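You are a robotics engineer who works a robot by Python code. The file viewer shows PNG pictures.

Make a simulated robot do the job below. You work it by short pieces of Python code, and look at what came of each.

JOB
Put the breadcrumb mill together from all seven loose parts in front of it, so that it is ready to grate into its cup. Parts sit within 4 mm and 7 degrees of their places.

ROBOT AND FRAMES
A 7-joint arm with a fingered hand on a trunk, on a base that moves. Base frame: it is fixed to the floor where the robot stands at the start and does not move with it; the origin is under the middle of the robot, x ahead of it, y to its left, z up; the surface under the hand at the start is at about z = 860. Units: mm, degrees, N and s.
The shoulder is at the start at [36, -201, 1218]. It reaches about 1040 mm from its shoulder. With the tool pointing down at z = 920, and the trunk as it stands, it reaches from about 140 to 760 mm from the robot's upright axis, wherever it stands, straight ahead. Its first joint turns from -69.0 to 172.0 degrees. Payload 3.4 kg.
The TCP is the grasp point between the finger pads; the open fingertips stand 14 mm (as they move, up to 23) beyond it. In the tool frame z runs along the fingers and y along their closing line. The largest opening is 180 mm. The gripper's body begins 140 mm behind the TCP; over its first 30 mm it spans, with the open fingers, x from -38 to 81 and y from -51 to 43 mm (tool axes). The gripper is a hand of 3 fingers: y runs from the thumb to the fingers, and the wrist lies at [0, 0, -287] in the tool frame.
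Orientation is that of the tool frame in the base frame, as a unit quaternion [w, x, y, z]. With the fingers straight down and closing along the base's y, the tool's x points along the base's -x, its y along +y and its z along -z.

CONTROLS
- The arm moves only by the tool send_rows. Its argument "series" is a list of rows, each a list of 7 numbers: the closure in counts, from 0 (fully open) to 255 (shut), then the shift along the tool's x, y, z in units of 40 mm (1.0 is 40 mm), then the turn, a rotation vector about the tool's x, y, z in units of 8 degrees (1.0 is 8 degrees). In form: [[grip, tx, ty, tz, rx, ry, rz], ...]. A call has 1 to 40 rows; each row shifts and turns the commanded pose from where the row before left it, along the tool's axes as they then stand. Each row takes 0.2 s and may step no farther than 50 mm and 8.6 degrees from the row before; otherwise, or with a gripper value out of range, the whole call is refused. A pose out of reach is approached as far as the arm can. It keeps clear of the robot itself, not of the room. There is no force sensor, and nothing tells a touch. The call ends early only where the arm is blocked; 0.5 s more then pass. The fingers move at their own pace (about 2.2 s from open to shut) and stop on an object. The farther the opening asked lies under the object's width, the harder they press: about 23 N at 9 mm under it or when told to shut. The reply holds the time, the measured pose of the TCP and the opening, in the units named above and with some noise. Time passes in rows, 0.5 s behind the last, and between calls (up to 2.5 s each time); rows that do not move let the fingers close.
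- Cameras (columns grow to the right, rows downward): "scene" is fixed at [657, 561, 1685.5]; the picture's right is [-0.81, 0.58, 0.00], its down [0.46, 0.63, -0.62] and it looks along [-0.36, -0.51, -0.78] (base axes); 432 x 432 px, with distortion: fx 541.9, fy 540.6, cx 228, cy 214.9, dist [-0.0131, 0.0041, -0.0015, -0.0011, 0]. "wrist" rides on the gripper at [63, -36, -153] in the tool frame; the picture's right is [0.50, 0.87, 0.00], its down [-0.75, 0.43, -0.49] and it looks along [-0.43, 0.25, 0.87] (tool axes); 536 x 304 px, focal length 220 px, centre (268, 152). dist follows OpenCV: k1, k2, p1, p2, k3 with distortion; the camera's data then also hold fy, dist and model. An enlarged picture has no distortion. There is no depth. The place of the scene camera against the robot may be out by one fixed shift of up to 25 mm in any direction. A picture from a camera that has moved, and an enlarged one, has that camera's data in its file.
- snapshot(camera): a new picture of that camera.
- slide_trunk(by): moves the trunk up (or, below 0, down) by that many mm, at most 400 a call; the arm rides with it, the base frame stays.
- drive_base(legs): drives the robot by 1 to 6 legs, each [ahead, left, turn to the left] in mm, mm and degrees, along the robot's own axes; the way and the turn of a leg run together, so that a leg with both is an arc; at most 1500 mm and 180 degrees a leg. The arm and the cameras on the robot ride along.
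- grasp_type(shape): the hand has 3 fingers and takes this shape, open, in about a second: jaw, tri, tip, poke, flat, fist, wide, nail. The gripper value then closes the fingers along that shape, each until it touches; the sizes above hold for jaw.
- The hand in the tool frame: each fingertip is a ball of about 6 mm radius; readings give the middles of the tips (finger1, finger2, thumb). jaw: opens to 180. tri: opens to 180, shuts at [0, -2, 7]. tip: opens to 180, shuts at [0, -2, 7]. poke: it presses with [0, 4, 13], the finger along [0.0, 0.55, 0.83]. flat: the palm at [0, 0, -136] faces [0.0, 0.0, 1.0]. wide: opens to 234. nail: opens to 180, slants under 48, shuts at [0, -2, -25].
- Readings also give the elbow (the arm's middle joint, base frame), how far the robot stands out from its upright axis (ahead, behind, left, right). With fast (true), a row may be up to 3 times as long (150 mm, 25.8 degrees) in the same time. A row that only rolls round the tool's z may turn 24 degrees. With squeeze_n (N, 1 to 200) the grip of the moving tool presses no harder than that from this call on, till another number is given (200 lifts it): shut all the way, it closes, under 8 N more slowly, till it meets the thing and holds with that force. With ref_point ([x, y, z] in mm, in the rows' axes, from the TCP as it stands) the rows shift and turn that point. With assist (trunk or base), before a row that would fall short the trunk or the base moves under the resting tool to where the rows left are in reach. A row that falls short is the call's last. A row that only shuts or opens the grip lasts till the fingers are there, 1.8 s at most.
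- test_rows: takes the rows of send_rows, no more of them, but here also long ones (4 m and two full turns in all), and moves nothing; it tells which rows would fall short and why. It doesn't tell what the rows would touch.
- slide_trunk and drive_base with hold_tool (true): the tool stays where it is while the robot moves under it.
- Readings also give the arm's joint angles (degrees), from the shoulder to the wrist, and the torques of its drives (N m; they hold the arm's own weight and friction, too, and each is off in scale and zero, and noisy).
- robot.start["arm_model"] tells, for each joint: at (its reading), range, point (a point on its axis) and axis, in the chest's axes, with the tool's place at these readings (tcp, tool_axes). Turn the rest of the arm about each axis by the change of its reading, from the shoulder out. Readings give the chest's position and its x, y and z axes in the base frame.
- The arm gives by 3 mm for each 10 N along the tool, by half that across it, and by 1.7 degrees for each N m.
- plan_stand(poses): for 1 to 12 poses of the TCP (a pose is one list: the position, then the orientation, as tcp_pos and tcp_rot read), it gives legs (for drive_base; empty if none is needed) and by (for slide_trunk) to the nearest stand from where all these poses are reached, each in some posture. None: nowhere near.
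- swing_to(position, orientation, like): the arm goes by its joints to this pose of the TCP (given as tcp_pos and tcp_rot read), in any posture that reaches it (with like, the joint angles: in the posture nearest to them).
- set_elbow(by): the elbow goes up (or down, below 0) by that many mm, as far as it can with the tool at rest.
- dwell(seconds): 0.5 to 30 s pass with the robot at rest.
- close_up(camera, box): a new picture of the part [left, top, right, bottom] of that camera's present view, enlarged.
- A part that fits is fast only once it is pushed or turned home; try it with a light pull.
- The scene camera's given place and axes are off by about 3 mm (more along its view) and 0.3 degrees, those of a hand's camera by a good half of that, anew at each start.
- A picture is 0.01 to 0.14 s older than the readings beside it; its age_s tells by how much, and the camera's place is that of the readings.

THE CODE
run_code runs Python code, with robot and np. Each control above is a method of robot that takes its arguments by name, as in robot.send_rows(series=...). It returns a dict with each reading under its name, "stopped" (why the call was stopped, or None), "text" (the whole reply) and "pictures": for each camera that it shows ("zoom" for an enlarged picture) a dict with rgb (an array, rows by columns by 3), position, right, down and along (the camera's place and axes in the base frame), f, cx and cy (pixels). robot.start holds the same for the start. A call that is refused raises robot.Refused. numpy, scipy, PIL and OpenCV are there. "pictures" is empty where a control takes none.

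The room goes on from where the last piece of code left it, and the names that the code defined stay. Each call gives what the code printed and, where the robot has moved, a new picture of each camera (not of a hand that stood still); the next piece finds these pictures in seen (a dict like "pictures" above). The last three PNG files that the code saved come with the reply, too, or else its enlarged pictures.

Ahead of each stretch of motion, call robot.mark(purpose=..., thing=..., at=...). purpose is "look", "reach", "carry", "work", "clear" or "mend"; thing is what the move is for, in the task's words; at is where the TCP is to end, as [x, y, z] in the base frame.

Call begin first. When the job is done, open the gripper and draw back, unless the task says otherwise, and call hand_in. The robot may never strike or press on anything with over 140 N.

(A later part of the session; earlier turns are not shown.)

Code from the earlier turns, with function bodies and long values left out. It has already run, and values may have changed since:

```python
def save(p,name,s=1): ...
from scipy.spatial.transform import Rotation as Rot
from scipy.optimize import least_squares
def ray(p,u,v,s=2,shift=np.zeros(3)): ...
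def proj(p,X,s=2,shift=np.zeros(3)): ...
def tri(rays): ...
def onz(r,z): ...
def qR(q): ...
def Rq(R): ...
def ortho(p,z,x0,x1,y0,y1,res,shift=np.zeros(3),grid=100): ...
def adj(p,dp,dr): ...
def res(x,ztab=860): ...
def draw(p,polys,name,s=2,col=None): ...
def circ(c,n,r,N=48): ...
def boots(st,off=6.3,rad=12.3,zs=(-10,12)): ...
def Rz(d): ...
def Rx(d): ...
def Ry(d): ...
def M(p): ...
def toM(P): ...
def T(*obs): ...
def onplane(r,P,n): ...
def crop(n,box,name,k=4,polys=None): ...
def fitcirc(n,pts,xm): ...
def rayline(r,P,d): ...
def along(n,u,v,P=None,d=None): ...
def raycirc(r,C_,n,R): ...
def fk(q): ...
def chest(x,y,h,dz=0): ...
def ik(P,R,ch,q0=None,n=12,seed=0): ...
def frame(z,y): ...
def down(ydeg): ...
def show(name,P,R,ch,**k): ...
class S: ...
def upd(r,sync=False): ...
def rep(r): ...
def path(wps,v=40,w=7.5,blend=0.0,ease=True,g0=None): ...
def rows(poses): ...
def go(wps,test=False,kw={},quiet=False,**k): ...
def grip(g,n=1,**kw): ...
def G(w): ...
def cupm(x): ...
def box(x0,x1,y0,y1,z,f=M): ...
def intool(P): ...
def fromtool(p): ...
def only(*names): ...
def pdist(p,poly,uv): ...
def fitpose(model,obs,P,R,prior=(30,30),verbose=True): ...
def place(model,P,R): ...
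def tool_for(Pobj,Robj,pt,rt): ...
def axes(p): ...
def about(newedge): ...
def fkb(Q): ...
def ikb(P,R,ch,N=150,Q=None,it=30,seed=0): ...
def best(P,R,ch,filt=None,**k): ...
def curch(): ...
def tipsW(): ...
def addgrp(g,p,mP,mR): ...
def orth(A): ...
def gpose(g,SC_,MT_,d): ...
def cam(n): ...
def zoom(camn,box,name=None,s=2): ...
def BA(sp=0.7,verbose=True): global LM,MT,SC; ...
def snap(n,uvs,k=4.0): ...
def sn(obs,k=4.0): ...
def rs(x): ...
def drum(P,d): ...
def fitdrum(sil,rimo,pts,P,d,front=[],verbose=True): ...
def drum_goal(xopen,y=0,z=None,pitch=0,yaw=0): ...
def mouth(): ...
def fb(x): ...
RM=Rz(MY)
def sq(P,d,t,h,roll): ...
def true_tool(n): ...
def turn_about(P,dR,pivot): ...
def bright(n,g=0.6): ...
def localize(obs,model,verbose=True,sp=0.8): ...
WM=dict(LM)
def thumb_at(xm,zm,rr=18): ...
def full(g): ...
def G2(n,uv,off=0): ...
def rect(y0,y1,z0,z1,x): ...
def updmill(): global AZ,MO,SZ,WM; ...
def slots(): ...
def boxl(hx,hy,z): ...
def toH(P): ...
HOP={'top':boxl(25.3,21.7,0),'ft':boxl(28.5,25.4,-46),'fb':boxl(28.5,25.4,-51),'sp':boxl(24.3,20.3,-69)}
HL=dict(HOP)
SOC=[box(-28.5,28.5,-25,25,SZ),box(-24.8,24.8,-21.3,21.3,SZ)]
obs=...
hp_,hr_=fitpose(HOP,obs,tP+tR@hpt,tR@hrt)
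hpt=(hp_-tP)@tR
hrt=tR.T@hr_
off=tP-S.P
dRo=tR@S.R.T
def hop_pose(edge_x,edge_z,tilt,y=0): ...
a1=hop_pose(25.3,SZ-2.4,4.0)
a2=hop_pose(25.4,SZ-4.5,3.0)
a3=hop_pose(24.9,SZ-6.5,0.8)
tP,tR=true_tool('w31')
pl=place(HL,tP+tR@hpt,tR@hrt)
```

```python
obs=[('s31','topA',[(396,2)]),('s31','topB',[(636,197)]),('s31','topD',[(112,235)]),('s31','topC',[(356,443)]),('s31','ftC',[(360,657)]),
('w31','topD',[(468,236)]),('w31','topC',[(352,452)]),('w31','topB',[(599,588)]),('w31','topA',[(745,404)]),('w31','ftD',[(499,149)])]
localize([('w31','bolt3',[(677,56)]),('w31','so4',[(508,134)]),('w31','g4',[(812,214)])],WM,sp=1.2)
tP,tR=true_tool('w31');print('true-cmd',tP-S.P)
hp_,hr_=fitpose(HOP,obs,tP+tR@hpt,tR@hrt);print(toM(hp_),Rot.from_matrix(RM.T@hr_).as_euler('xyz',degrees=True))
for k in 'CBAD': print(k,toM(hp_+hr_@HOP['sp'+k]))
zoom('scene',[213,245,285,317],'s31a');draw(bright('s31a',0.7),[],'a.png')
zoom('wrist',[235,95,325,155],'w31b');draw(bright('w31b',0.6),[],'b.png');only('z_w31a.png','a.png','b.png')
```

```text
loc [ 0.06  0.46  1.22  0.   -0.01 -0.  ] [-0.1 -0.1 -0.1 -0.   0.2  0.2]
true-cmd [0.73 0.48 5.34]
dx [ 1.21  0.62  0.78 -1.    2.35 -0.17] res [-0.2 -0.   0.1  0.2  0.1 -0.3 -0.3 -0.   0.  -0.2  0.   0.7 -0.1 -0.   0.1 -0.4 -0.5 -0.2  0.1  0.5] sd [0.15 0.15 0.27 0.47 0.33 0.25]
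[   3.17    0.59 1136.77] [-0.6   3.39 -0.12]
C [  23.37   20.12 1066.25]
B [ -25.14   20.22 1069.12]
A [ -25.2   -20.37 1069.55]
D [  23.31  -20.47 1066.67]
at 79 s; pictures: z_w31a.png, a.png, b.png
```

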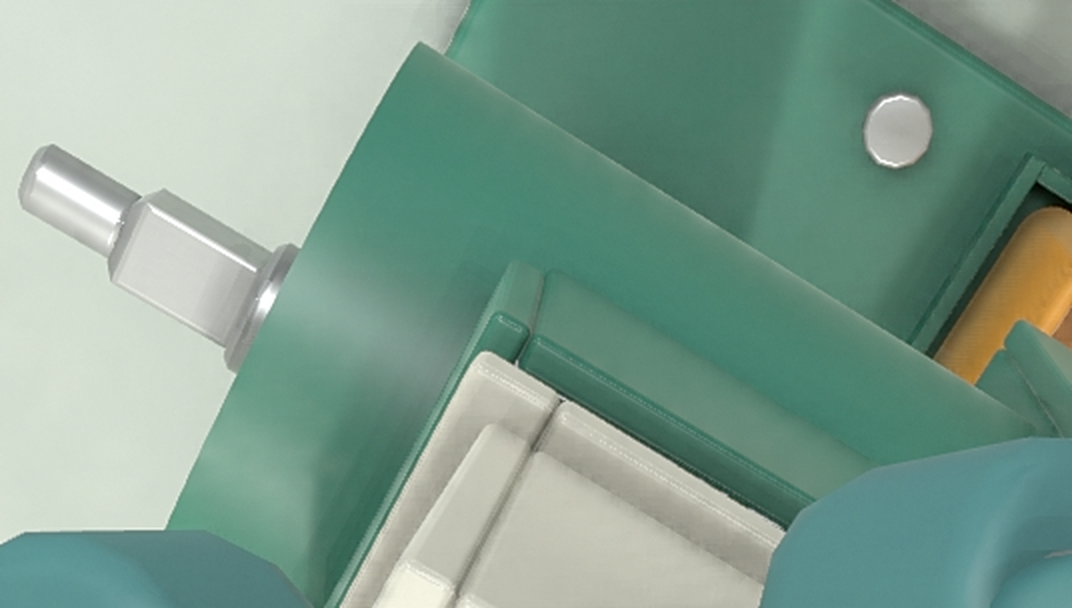

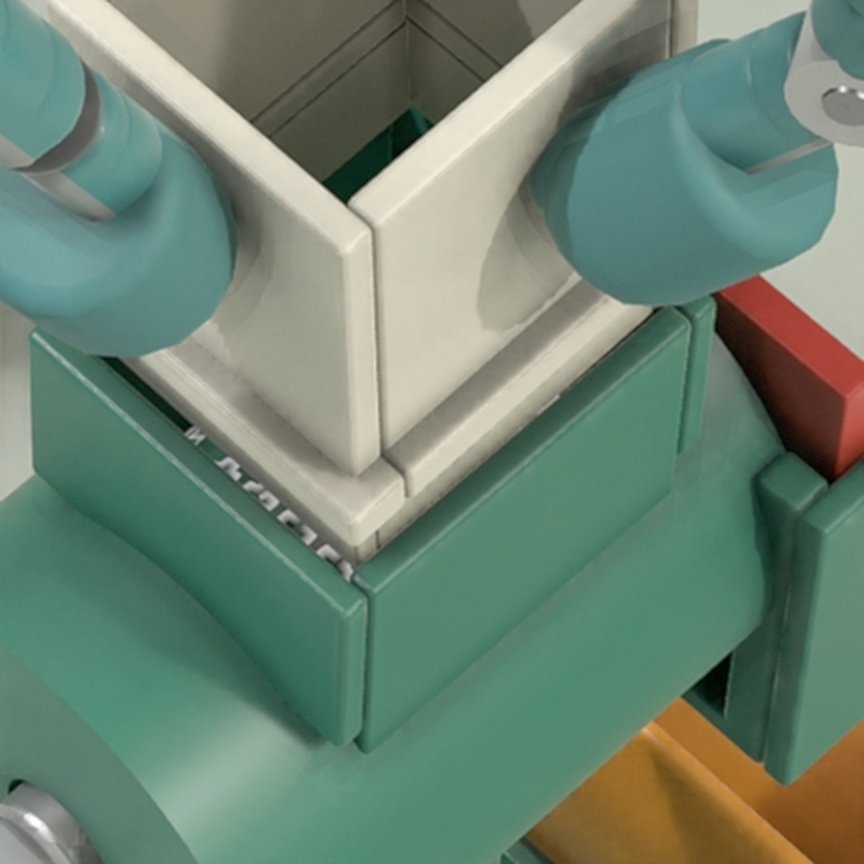

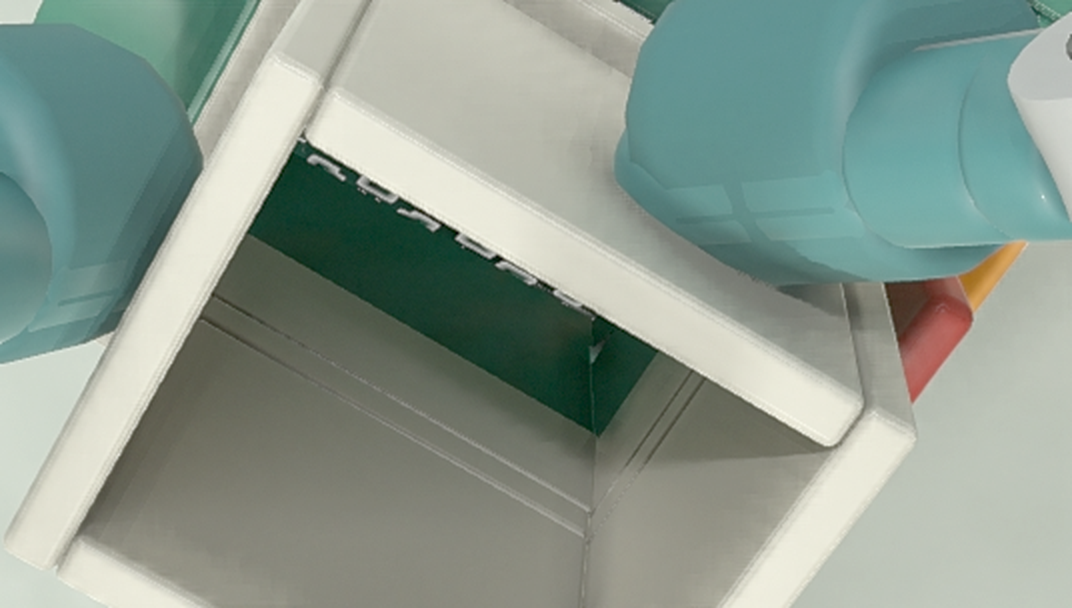

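```python
a4=hop_pose(26.0,SZ-1.2,3.0)
print(toM(a4[0])-toM(S.P))
r=go([(*a4,255,2.0),(None,None,255)],w=1.2)
zoom('wrist',[205,45,335,185],'w32');zoom('scene',[205,220,295,310],'s32');zoom('scene',[213,245,285,317],'s32a')
only('z_w32.png','z_s32.png','z_s32a.png')
```

```text
[3.41 0.   5.97]
t 80.5 stop None tcp [425.8, 258.2, 1127.7] err [-0.4  0.6  0.6] [ 0.05 -0.18 -0.11] w 45.0 
  tips [[24.9, 10.9, 5.9], [-25.4, 10.7, 6.3], [-0.2, -24.2, 5.1]] 
  q [121.7, 7.4, -100.0, 77.6, -60.8, 89.5, 65.3] elb [353.6, -95.6, 1393.0] tq [21.36, 1.69, 7.32, -4.49, 0.78, -0.03, -0.08]
at 81 s; pictures: scene, wrist, z_w32.png, z_s32.png, z_s32a.png
```

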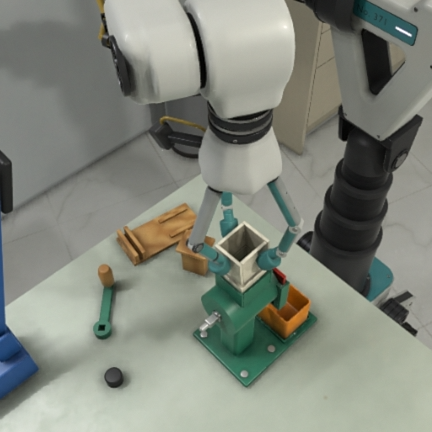

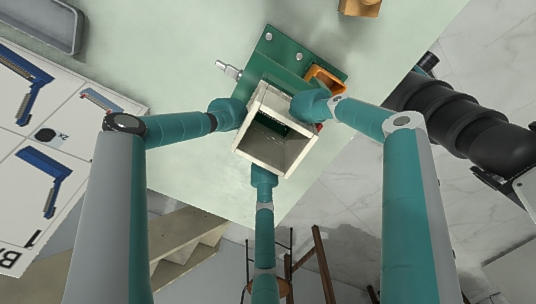

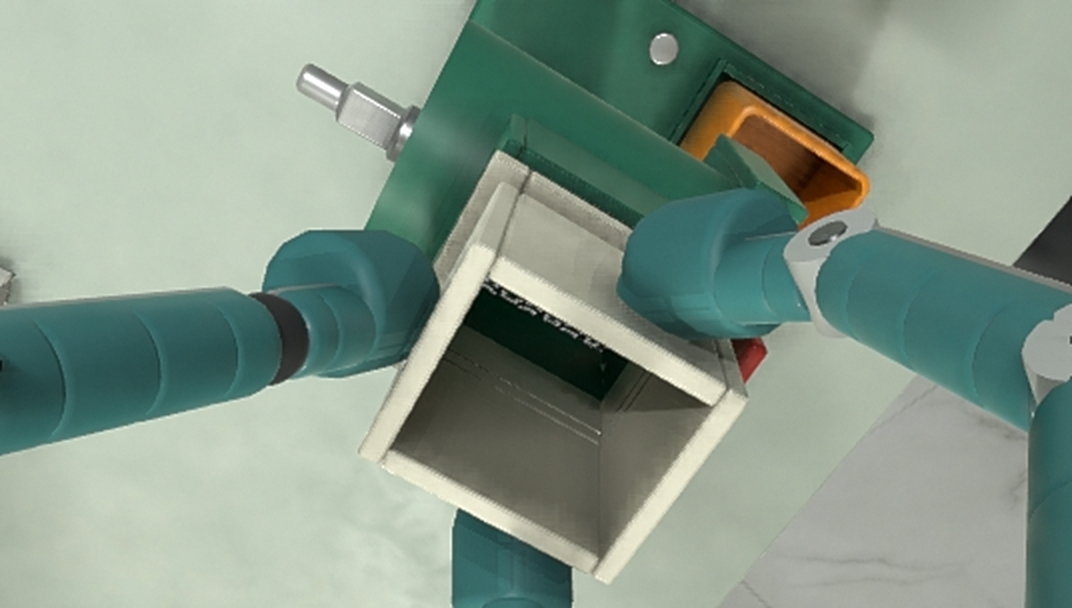

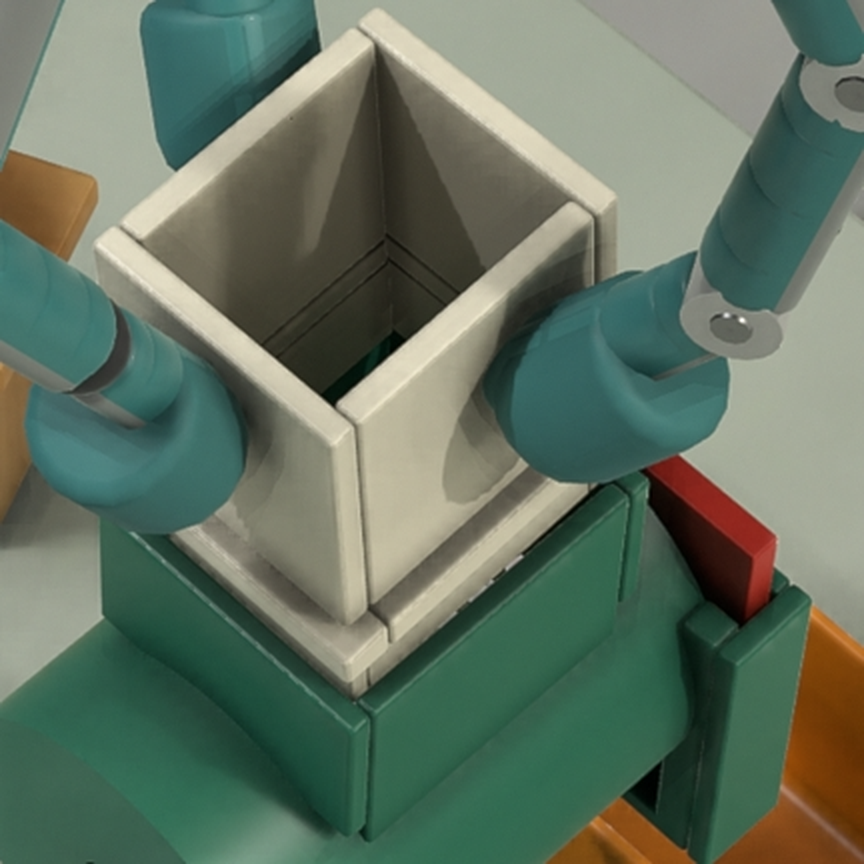

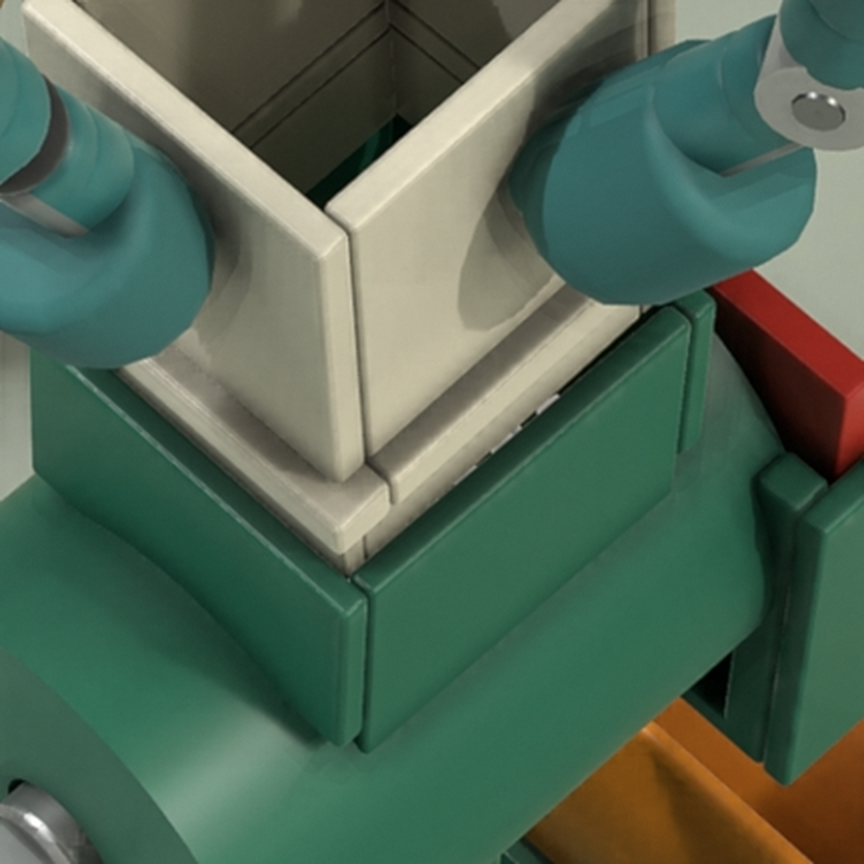

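```python
obs=[('s32','topA',[(376,7)]),('s32','topB',[(617,196)]),('s32','topD',[(92,246)]),('s32','topC',[(338,450)]),('s32a','ftC',[(340,536)]),
('w32','topD',[(475,243)]),('w32','topC',[(358,452)]),('w32','topB',[(608,585)]),('w32','topA',[(749,398)]),('w32','ftD',[(499,150)])]
localize([('w32','bolt3',[(663,49)]),('w32','so4',[(507,136)]),('w32','g4',[(808,212)])],WM,sp=1.2)
tP,tR=true_tool('w32');print('true-cmd',tP-S.P)
hp_,hr_=fitpose(HOP,obs,tP+tR@hpt,tR@hrt);print(toM(hp_),Rot.from_matrix(RM.T@hr_).as_euler('xyz',degrees=True))
for k in 'CBAD': print(k,toM(hp_+hr_@HOP['sp'+k]))
hpt=(hp_-tP)@tR;hrt=tR.T@hr_;off=tP-S.P;dRo=tR@S.R.T
ce=toM(hp_+hr_@[24.3,0,-69]);tl=Rot.from_matrix(RM.T@hr_).as_euler('xyz',degrees=True)[1]
r=go([(*hop_pose(ce[0]+0.5,ce[2]-3.0,tl-0.7),255,1.5),(*hop_pose(ce[0]+0.1,ce[2]-6,0.8),255,2)],w=1.5)
zoom('scene',[213,245,285,317],'s33a')
```

```text
loc [-0.29  0.34 -0.32 -0.   -0.04  0.  ] [-0.1 -0.2  0.3  0.2 -0.1  0. ]
true-cmd [-0.08  0.04 -0.02]
dx [ 0.52 -0.19 -0.01 -0.27  1.43  0.3 ] res [ 0.1 -0.2  0.4  0.4  0.5 -0.6 -0.  -0.2  0.4 -1.1 -0.2 -0.6 -0.  -0.  -0.3 -0.7 -0.3 -0.3 -0.1  0.1] sd [0.18 0.18 0.37 0.48 0.39 0.27]
[   5.24   -0.4  1136.75] [-0.1   4.27  0.26]
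C [  24.23   19.87 1066.09]
B [ -24.23   19.64 1069.71]
A [ -24.04  -20.96 1069.78]
D [  24.43  -20.73 1066.16]
t 82.3 stop None tcp [423.1, 257.5, 1119.8] err [ 0.5  0.  -0.3] [-0.11  0.1   0.2 ] w 44.9 
  tips [[24.9, 10.9, 5.9], [-25.4, 10.7, 6.3], [0.2, -23.6, 4.9]] 
  q [123.6, 8.0, -101.2, 81.6, -62.1, 86.2, 67.8] elb [350.8, -102.0, 1404.3] tq [21.91, 1.93, 7.85, -4.4, 0.91, -0.39, -0.03]
at 82 s; pictures: scene, wrist, z_s33a.png
```

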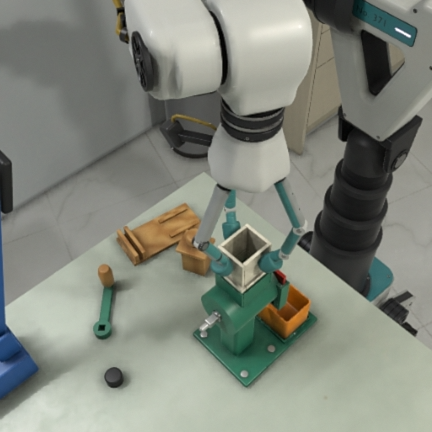

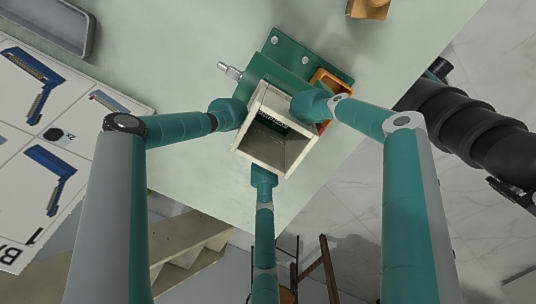

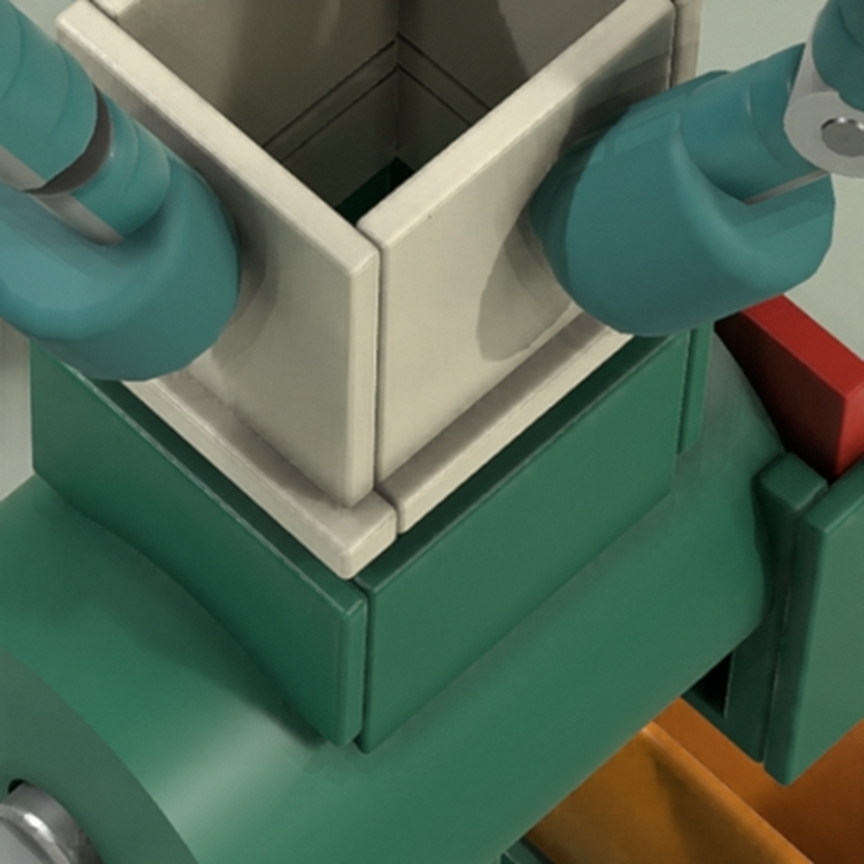

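```python
robot.mark(purpose='carry',thing='hopper',at=list(hop_pose(24.3,SZ-18,0)[0]))
r=go([(*hop_pose(24.3,SZ-18.3,0.0),255,4)],w=1.5)
robot.mark(purpose='clear',thing='hopper',at=list(S.P+[0,0,40]))
r=grip(G(62))
zoom('scene',[205,220,295,310],'s34');zoom('wrist',[205,45,335,185],'w34')
goal=place(HL,M([0,0,SZ+51]),RM);draw(cam('s34'),goal[:3],'b.png');draw(cam('w34'),goal[:2],'a.png');only('z_s34.png','a.png','b.png')
```

```text
t 83.6 stop None tcp [421.3, 256.8, 1109.8] err [-0.4 -0.5  0.4] [-0.1   0.17  0.36] w 44.1 
  tips [[24.6, 10.5, 5.0], [-25.4, 10.7, 6.3], [0.6, -23.0, 5.8]] 
  q [123.3, 8.3, -101.5, 83.4, -63.2, 84.9, 69.0] elb [351.1, -104.5, 1401.9] tq [19.36, 0.68, 6.43, -3.37, 0.94, -0.08, -0.02]
t 85.1 stop None tcp [420.8, 257.2, 1108.8] err [-0.9 -0.1 -0.6] [-0.19  0.24  0.35] w 61.8 
  tips [[31.8, 18.4, 7.1], [-31.7, 18.6, 7.1], [-0.2, -37.5, 6.2]] 
  q [123.1, 8.3, -101.6, 83.5, -63.3, 84.7, 69.1] elb [354.4, -103.7, 1400.9] tq [21.78, 1.68, 7.89, -3.75, 0.77, -0.02, -0.01]
at 85 s; pictures: scene, wrist, z_s34.png, a.png, b.png
```

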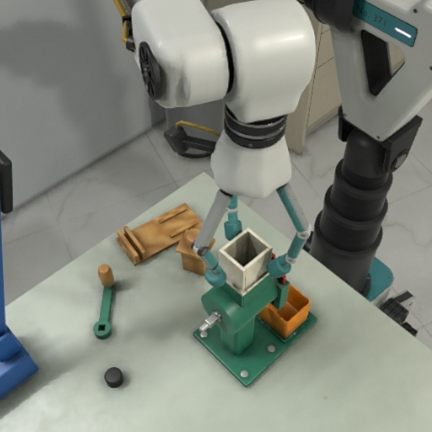

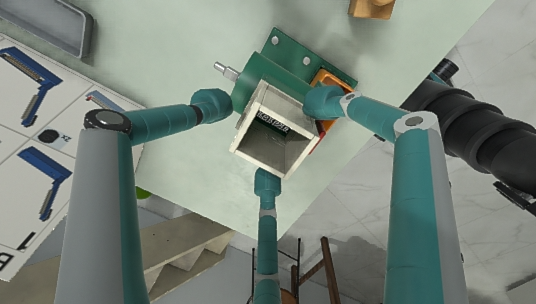

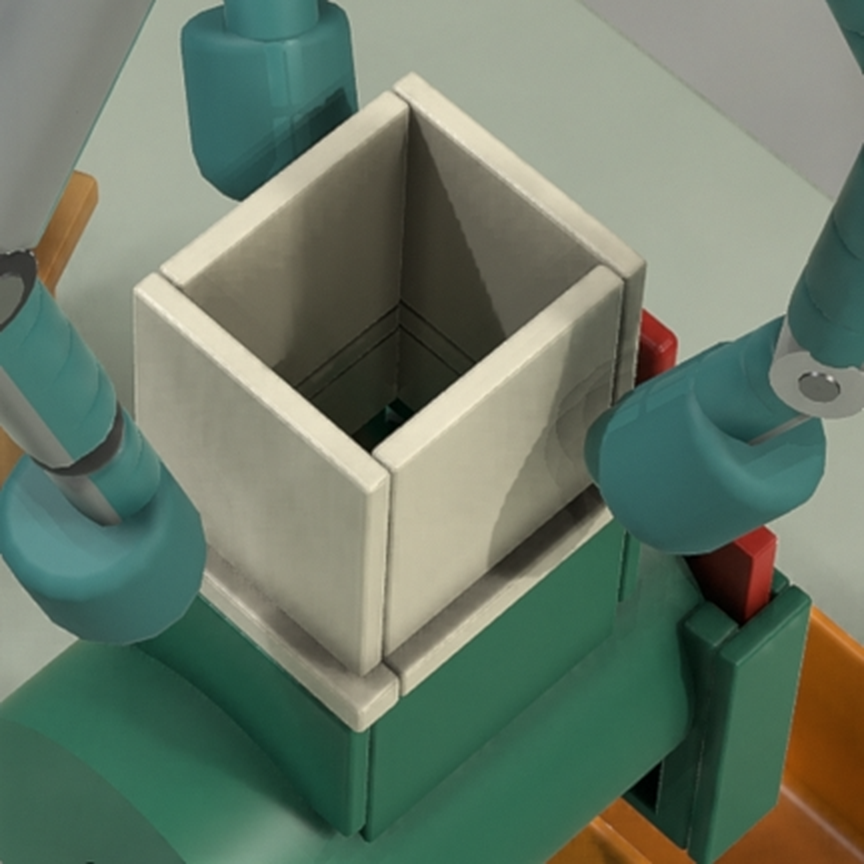

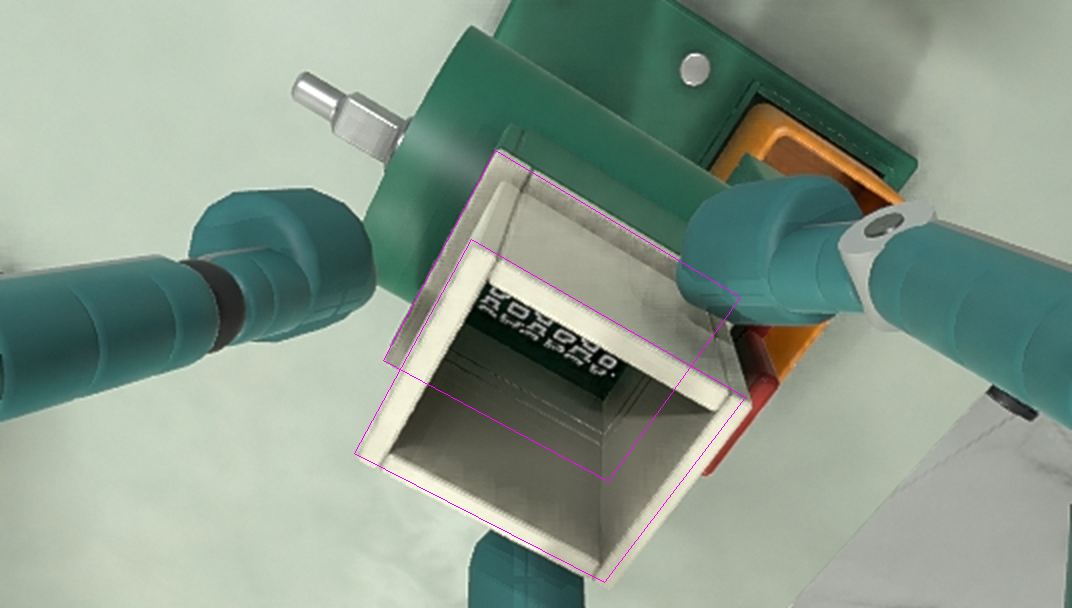

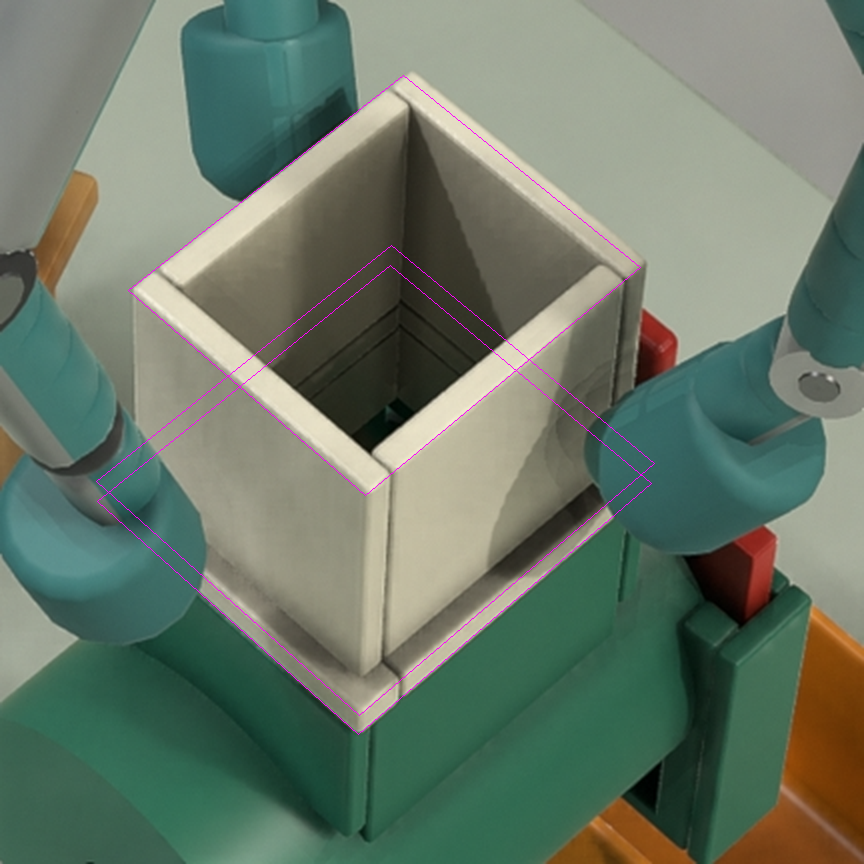

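```python
def pmodel(x):
    cx,cy,yaw,fx,fy,fz,px,py,z0=x;R=Rz(yaw);c=np.array([cx,cy,0])
    d={}
    for k,(sx,sy) in dict(A=(-1,-1),B=(-1,1),C=(1,1),D=(1,-1)).items():
        d['f'+k]=c+R@[sx*fx,sy*fy,fz];d['p'+k]=c+R@[sx*px,sy*py,z0]
    return d
po=[('s_push','fA',321,174),('s_push','fB',661,283),('s_push','fC',537,533),('s_push','fD',186,416),('s_push','pD',277,652),('s_push','pC',526,736),('s_push','pB',612,566),
('wc','fA',551,367),('wc','fB',700,358),('wc','fC',720,486),('wc','fD',580,492),('wc','pB',724,352),('wc','pC',739,428),('w7b','pB',648,489),('w7b','pA',720,277),
('w25','pD',936,407),('w25','pC',812,505),('w26','pD',858,336),('w26','pC',757,414),('w26','fD',935,402),('w26','fC',772,531)]
def f(x):
    d=pmodel(x);r=[]
    for n,k,u,v in po:
        c=cam(n);r+=list((proj(c,d[k],2)-[u,v])*((d[k]-c['position'])@c['along'])/(2*c['f']))
    return r
s=least_squares(f,[394,96,35,24,21,930,20,16,861],loss='soft_l1',f_scale=0.5);print(s.x,np.round(s.fun,1));PX=s.x
PC=np.array([PX[0],PX[1],0])
def rz_of(n,uv,c=None):
    c=PC if c is None else c
    o,d=ray(cam(n),*uv);t=((c-o)[:2]@d[:2])/(d[:2]@d[:2]);X=o+d*t;return round(np.linalg.norm((X-c)[:2]),1),round(X[2],1)
for uv in[(185,127),(265,150),(282,194),(321,208),(122,275),(132,293),(205,314),(255,296),(290,304)]: print(uv,rz_of('w7b',uv))
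print(LM['push'])
c=cam('w34');print('hopper inner',[toM(onz(ray(c,*uv),SZ+51)) for uv in[(490,276),(712,408),(598,564),(393,452)]])
```

```text
[394.95  96.24  32.93  22.88  26.47 928.39  15.62  19.98 862.71] [-0.   0.4  0.2  0.5 -0.1  0.5  0.1  0.6  0.3 -0.2  0.3 -0.1 -0.3  0.5 -0.5 -0.5 -2.1 -0.  -0.6 -0.2  0.   0.2  0.2 -0.4 -0.2  0.8 -0.1 -0.1 -0.1
  0.2  0.2 -0.  -0.  -0.3 -0.5 -0.6  0.   1.2  1.1  0.3 -0.1  0.7]
(185, 127) (np.float64(14.2), np.float64(954.8))
(265, 150) (np.float64(15.0), np.float64(941.9))
(282, 194) (np.float64(8.9), np.float64(936.8))
(321, 208) (np.float64(8.8), np.float64(930.1))
(122, 275) (np.float64(12.0), np.float64(955.8))
(132, 293) (np.float64(14.3), np.float64(953.5))
(205, 314) (np.float64(14.2), np.float64(941.8))
(255, 296) (np.float64(8.9), np.float64(935.3))
(290, 304) (np.float64(8.4), np.float64(929.5))
[394.58  95.89 953.29]
hopper inner [array([  20.2 ,  -18.12, 1119.05]), array([ -21.73,  -17.38, 1119.05]), array([ -22.17,   18.78, 1119.05]), array([  19.71,   17.89, 1119.05])]
at 85 s; pictures: none, as the robot has not moved
```

```python
Rpp=down(150);Pp=np.array([PX[0],PX[1],954.5])
robot.mark(purpose='reach',thing='pusher',at=list(Pp))
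seq=[(S.P+[0,0,36],None,G(62),20),(M([-25,-85,1140]),down(172),G(52)),(Pp+[0,0,70],Rpp,G(46)),(Pp+[0,0,15],Rpp,G(46),25),(Pp,Rpp,G(46),10)]
go(seq,test=True,v=35,blend=0.6)
r=go(seq,v=35,blend=0.6)
zoom('wrist',[200,55,340,175],'w35');zoom('scene',[150,200,240,290],'s35')
RP=Rz(PX[2]+90-180)   # pusher frame: x along its long side
PUS={'ft':boxl(26.5,22.9,66.5),'fb':boxl(26.5,22.9,60),'pb':boxl(20,15.8,0.8),'k1':circ([0,0,80],[0,0,1],14.5),'k2':circ([0,0,91],[0,0,1],14.3)}
PL=dict(PUS);PP0=np.array([PX[0],PX[1],861.9])
draw(cam('w35'),place(PL,PP0,RP)+tipsW(),'a.png');draw(cam('s35'),place(PL,PP0,RP)+tipsW(),'b.png');only('a.png','b.png')
print(true_tool('w35')[0]-PP0)
```

```text
14 every row is in reach
fingertips at the last pose, as now bent (base frame): [[363.0, 77.0, 948.0], [394.0, 133.0, 948.0], [427.0, 77.0, 948.0]]
t 88.4 stop None tcp [396.6, 97.2, 955.1] err [1.6 1.  0.6] [ 0.21 -0.14  0.16] w 45.1 
  tips [[24.7, 14.4, 6.6], [-25.3, 15.1, 6.7], [0.4, -28.8, 6.7]] 
  q [117.2, 28.8, -115.6, 108.7, -73.6, 71.3, 107.5] elb [354.9, -240.1, 1352.0] tq [20.0, -1.37, 7.57, -2.04, 0.73, -0.03, -0.03]
[ 1.23  0.21 93.07]
at 88 s; pictures: scene, wrist, z_s35.png, a.png, b.png
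```

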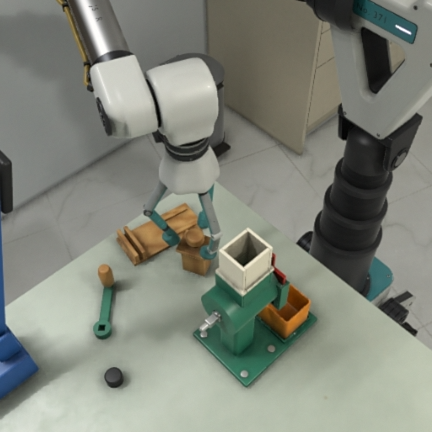

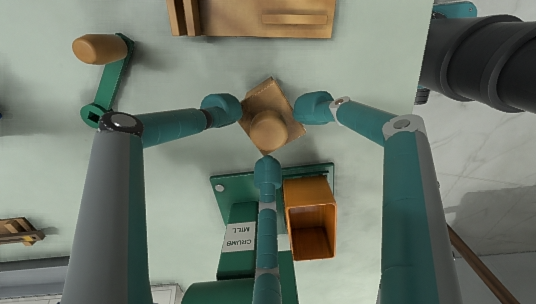

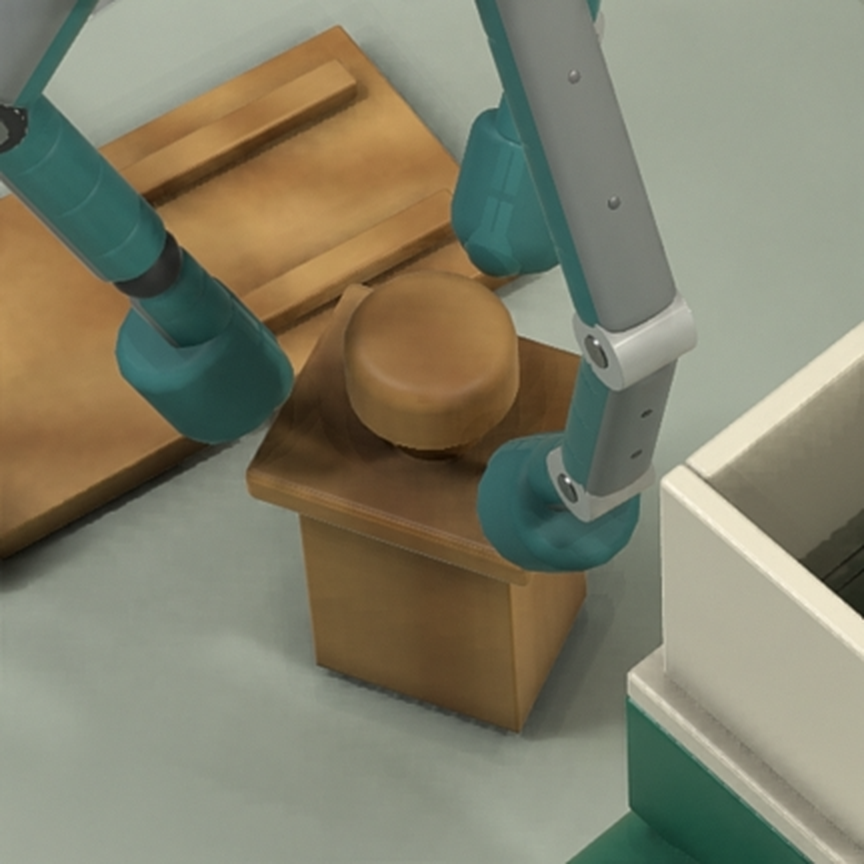

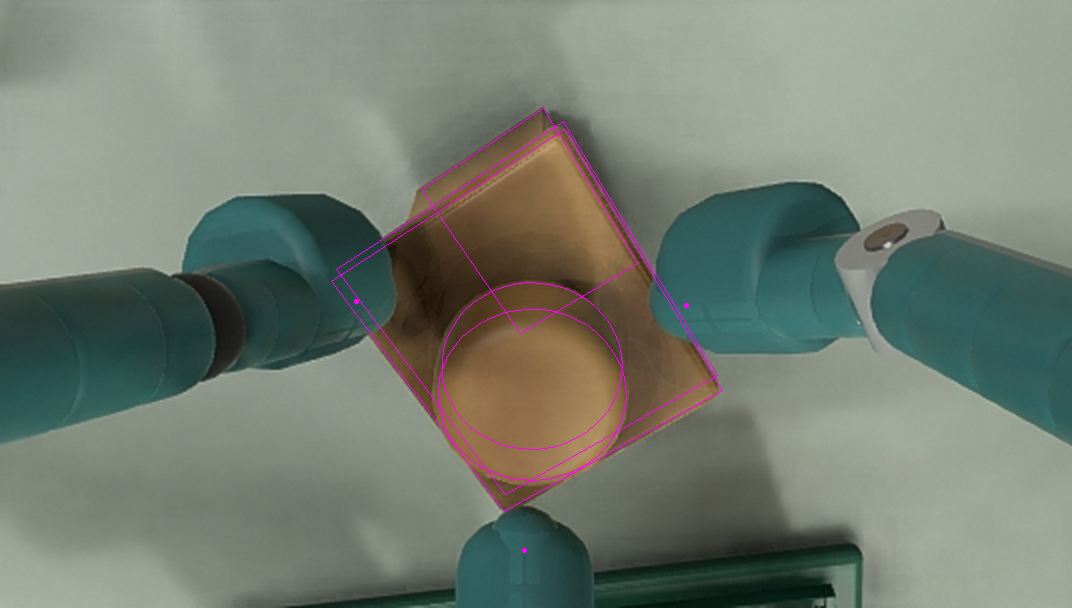

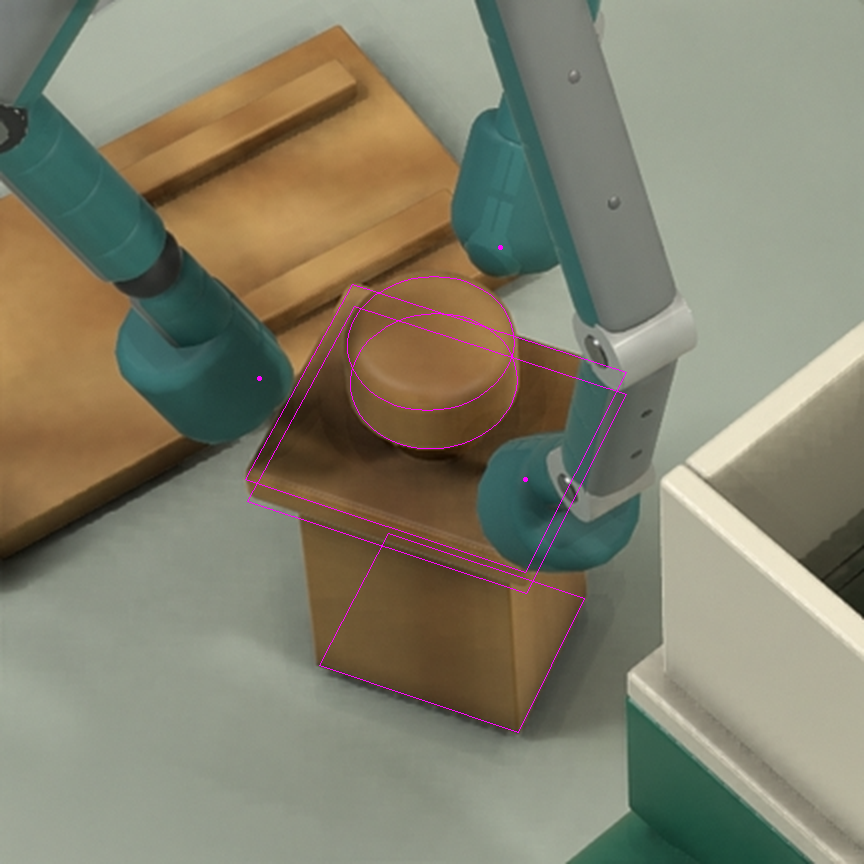

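```python
zoom('wrist',[55,20,165,135],'w35c')
r=grip(255)
zoom('wrist',[200,55,340,175],'w36');tP,tR=true_tool('w36');ppt=(PP0-tP)@tR;prt=tR.T@RP
robot.mark(purpose='carry',thing='pusher',at=list(M([0,0,1152])))
r=go([(S.P+[0,0,10],None,255,10),(S.P+[0,0,70],None,255,25)],blend=0.3)
zoom('wrist',[200,55,340,175],'w37');zoom('scene',[148,180,238,270],'s37')
tP,tR=true_tool('w37');pl=place(PL,tP+tR@ppt,tR@prt)
draw(cam('w37'),pl,'a.png');draw(cam('s37'),pl,'b.png');only('z_w35c.png','a.png','b.png')
```

```text
t 89.9 stop None tcp [396.4, 97.2, 955.1] err [1.4 1.  0.6] [ 0.21 -0.14  0.16] w 25.2 
  tips [[16.0, 10.3, 7.7], [-14.3, 9.0, 6.7], [0.2, -14.8, 6.3]] 
  q [117.2, 28.8, -115.6, 108.7, -73.6, 71.2, 107.4] elb [353.4, -240.7, 1348.4] tq [20.48, -1.22, 7.4, -2.81, 0.67, 0.12, -0.02]
t 91.5 stop None tcp [393.3, 96.1, 1025.2] err [-1.7 -0.1  0.7] [ 0.21 -0.14  0.16] w 25.1 
  tips [[16.0, 10.3, 7.7], [-14.3, 9.0, 6.7], [0.2, -14.8, 6.3]] 
  q [122.3, 30.1, -111.1, 107.5, -67.5, 77.8, 105.4] elb [339.2, -250.5, 1377.3] tq [20.17, -2.26, 7.77, -3.76, 0.93, 0.18, -0.03]
at 92 s; pictures: scene, wrist, z_w35c.png, a.png, b.png
```

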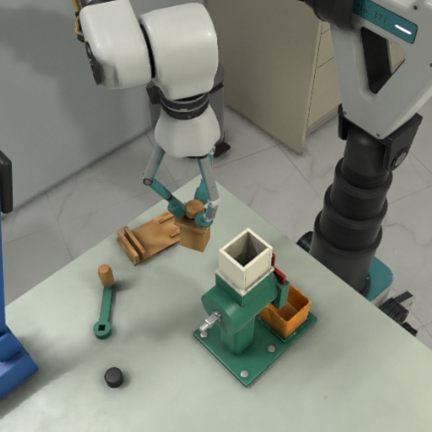

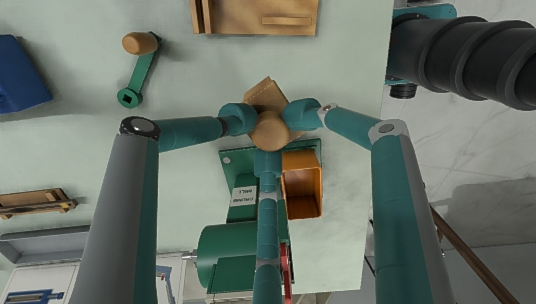

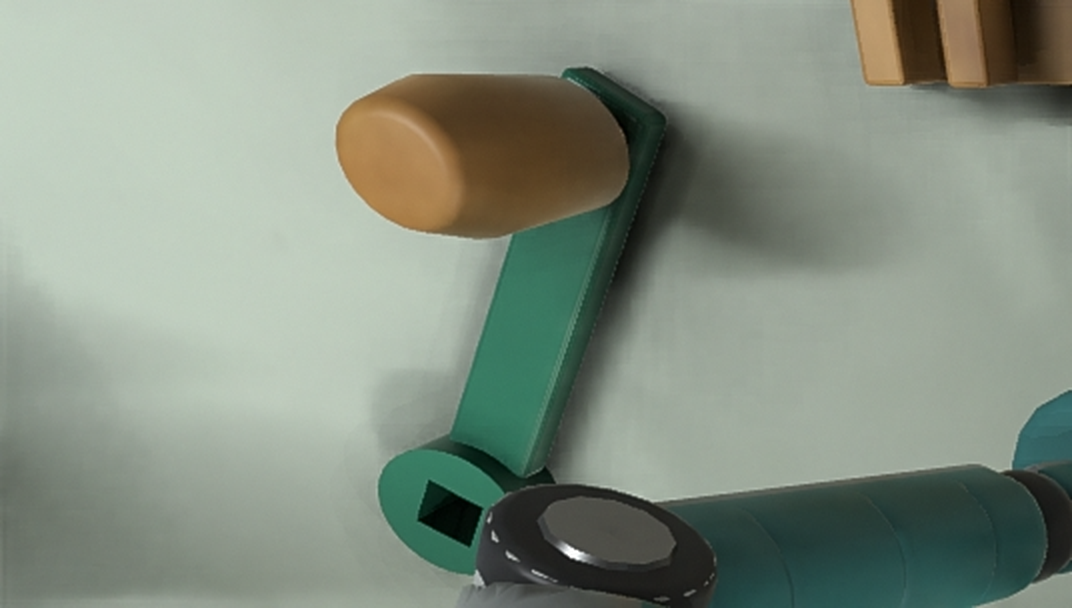

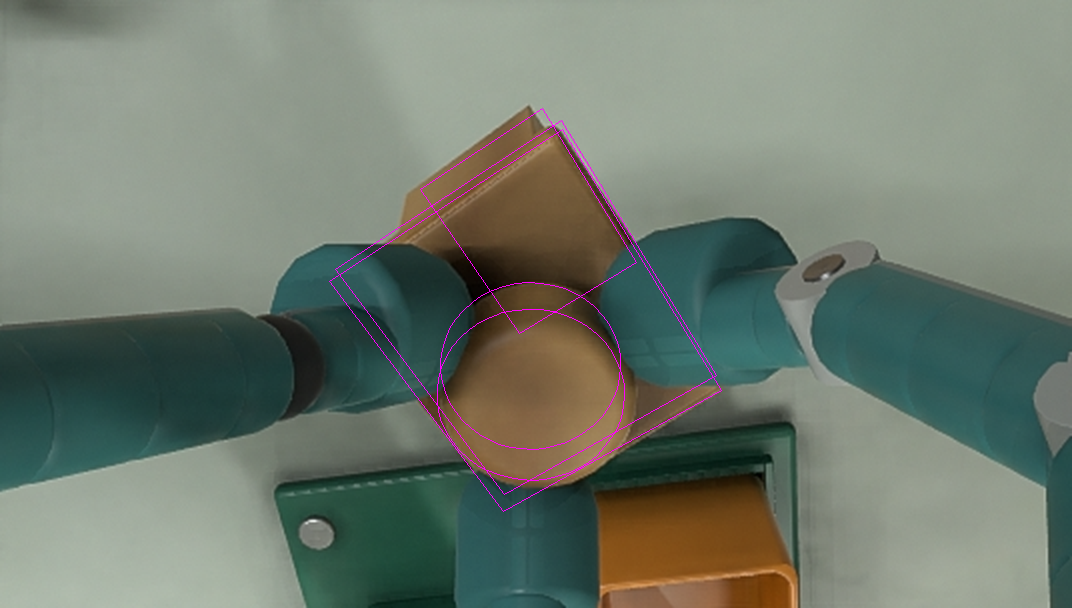

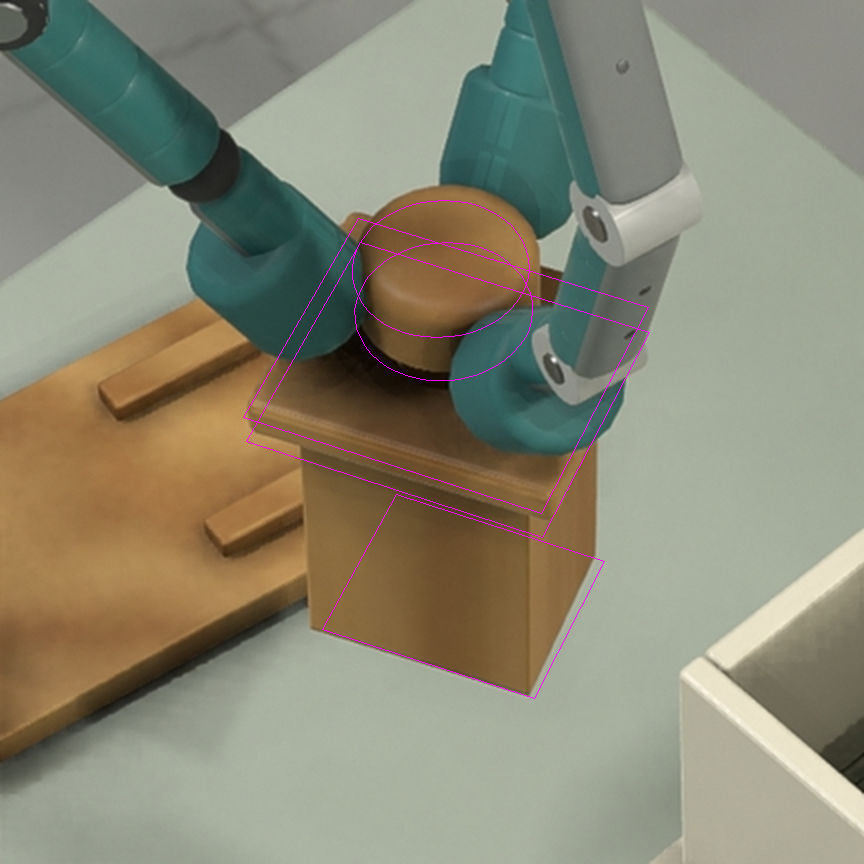

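```python
zoom('wrist',[95,25,185,115],'w37c')
for k,(sx,sy) in dict(A=(1,-1),B=(-1,-1),C=(-1,1),D=(1,1)).items():
    PUS['p'+k]=np.array([20*sx,15.7*sy,0.8]);PUS['f'+k]=np.array([26.5*sx,22.9*sy,66.5])
obs=[('s37','pD',[(310,628)]),('s37','pC',[(531,697)]),('s37','pB',[(597,556)]),('s37','fD',[(248,410)]),('s37','fC',[(551,505)]),('s37','fA',[(352,211)]),
('w37','pA',[(529,105)]),('w37','pD',[(408,192)]),('w37','fA',[(557,130)]),('w37','fB',[(722,390)])]
pp_,pr_=fitpose(PUS,obs,tP+tR@ppt,tR@prt);print(pp_,Rot.from_matrix(RP.T@pr_).as_euler('xyz',degrees=True))
ppt=(pp_-tP)@tR;prt=tR.T@pr_;print(ppt,tP-S.P)
HT=SZ+51
Pa,Ra=tool_for(M([-0.5,0,HT+4]),RM,ppt,prt);print(toM(Pa))
Rmid=Rot.from_matrix([S.R,Ra]).mean([.45,.55]).as_matrix()
seq=[(M([-35,-110,1195]),Rmid,255),(M([-20,-65,1230]),Rot.from_matrix([S.R,Ra]).mean([.2,.8]).as_matrix(),255),(Pa+[0,0,10],Ra,255,25),(Pa,Ra,255,5)]
ps=go(seq,test=True,v=35,blend=0.6)
for P,R,g in ps:
    c=toM(np.array([PUS['p'+k] for k in 'CBAD'])@(R@prt).T+P+R@ppt);print(toM(P).round(),c.min(0).round(),c.max(0).round())
```

```text
dx [ 1.92 -0.75  1.79 -0.81 -1.9   1.97] res [ 0.3 -0.3 -0.7 -0.6 -1.   0.2 -0.3  0.3 -0.2 -0.   0.1  0.3 -0.   0.3  0.4  0.1  0.1  0.4  0.7 -0.6] sd [0.23 0.25 0.38 0.29 0.25 0.31]
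[394.61  95.09 933.93] [ 1.1  -1.72  1.98]
[ 0.72 -1.38 91.3 ] [-1.21 -0.17  0.73]
[   0.95    1.6  1214.33]
14 every row is in reach
fingertips at the last pose, as now bent (base frame): [[418.0, 239.0, 1207.0], [401.0, 266.0, 1207.0], [430.0, 266.0, 1208.0]]
[ -45. -152. 1035.] [ -67. -179.  944.] [ -21. -129.  946.]
[ -43. -145. 1065.] [ -67. -171.  973.] [ -18. -121.  975.]
[ -41. -136. 1098.] [ -66. -162. 1006.] [ -16. -112. 1008.]
[ -39. -127. 1130.] [ -64. -153. 1039.] [ -14. -103. 1040.]
[ -37. -118. 1163.] [ -63. -144. 1072.] [ -12.  -95. 1073.]
[ -34. -108. 1193.] [ -60. -132. 1102.] [ -10.  -86. 1103.]
[ -28.  -90. 1211.] [ -53. -113. 1120.] [  -5.  -69. 1120.]
[ -22.  -70. 1225.] [ -46.  -92. 1134.] [   0.  -52. 1134.]
[ -15.  -48. 1229.] [ -38.  -68. 1138.] [   6.  -31. 1138.]
[  -8.  -25. 1227.] [ -30.  -44. 1136.] [  12.  -10. 1136.]
[  -1.   -5. 1224.] [ -23.  -22. 1134.] [  18.   10. 1134.]
[   1.    2. 1220.] [ -21.  -16. 1130.] [  19.   16. 1130.]
[   1.    2. 1216.] [ -21.  -16. 1125.] [  19.   16. 1125.]
[   1.    2. 1214.] [ -21.  -16. 1124.] [  19.   16. 1124.]
at 92 s; pictures: scene, wrist, z_w37c.png
```

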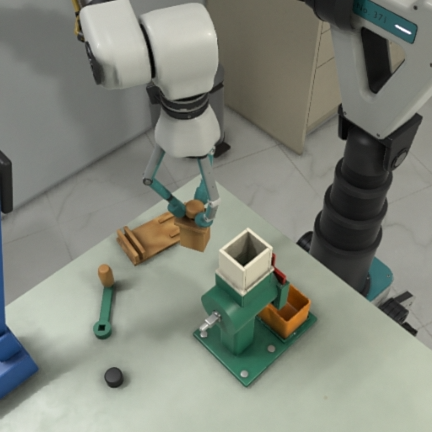

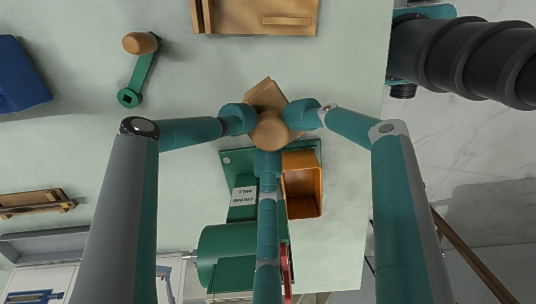

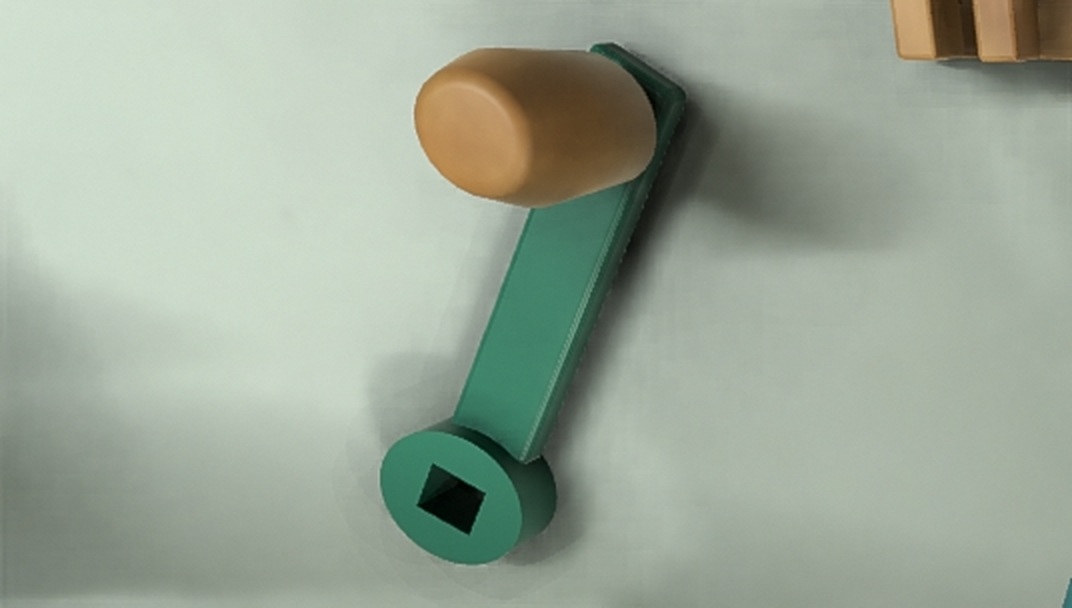

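```python
def settle(): return (None,None,None)
_path=path
def path(wps,hold=0,**k):
    o=_path(wps,**k);return o+[o[-1]]*hold
r=go(seq,v=35,blend=0.6,hold=2)
zoom('wrist',[215,50,325,160],'w38');zoom('scene',[205,190,295,280],'s38')
tP,tR=true_tool('w38');pl=place(PL,tP+tR@ppt,tR@prt)
HM=[box(-25.8,24.8,-21.7,21.7,HT),box(-21.8,20.8,-17.7,17.7,HT)]
draw(cam('w38'),pl[:3]+HM,'a.png');draw(cam('s38'),pl[:3]+HM,'b.png');only('z_w38.png','z_s38.png','b.png')
```

```text
t 94.9 stop None tcp [417.1, 258.1, 1214.3] err [-0.7 -0.1 -0. ] [-0.   -0.15  0.23] w 25.4 
  tips [[16.0, 10.3, 7.7], [-13.9, 9.6, 7.2], [0.2, -14.8, 6.3]] 
  q [126.2, 3.6, -94.8, 67.0, -57.6, 102.0, 36.5] elb [338.5, -72.9, 1422.0] tq [20.9, 3.34, 7.04, -4.06, 0.89, 0.07, -0.01]
at 95 s; pictures: scene, wrist, z_w38.png, z_s38.png, b.png
```

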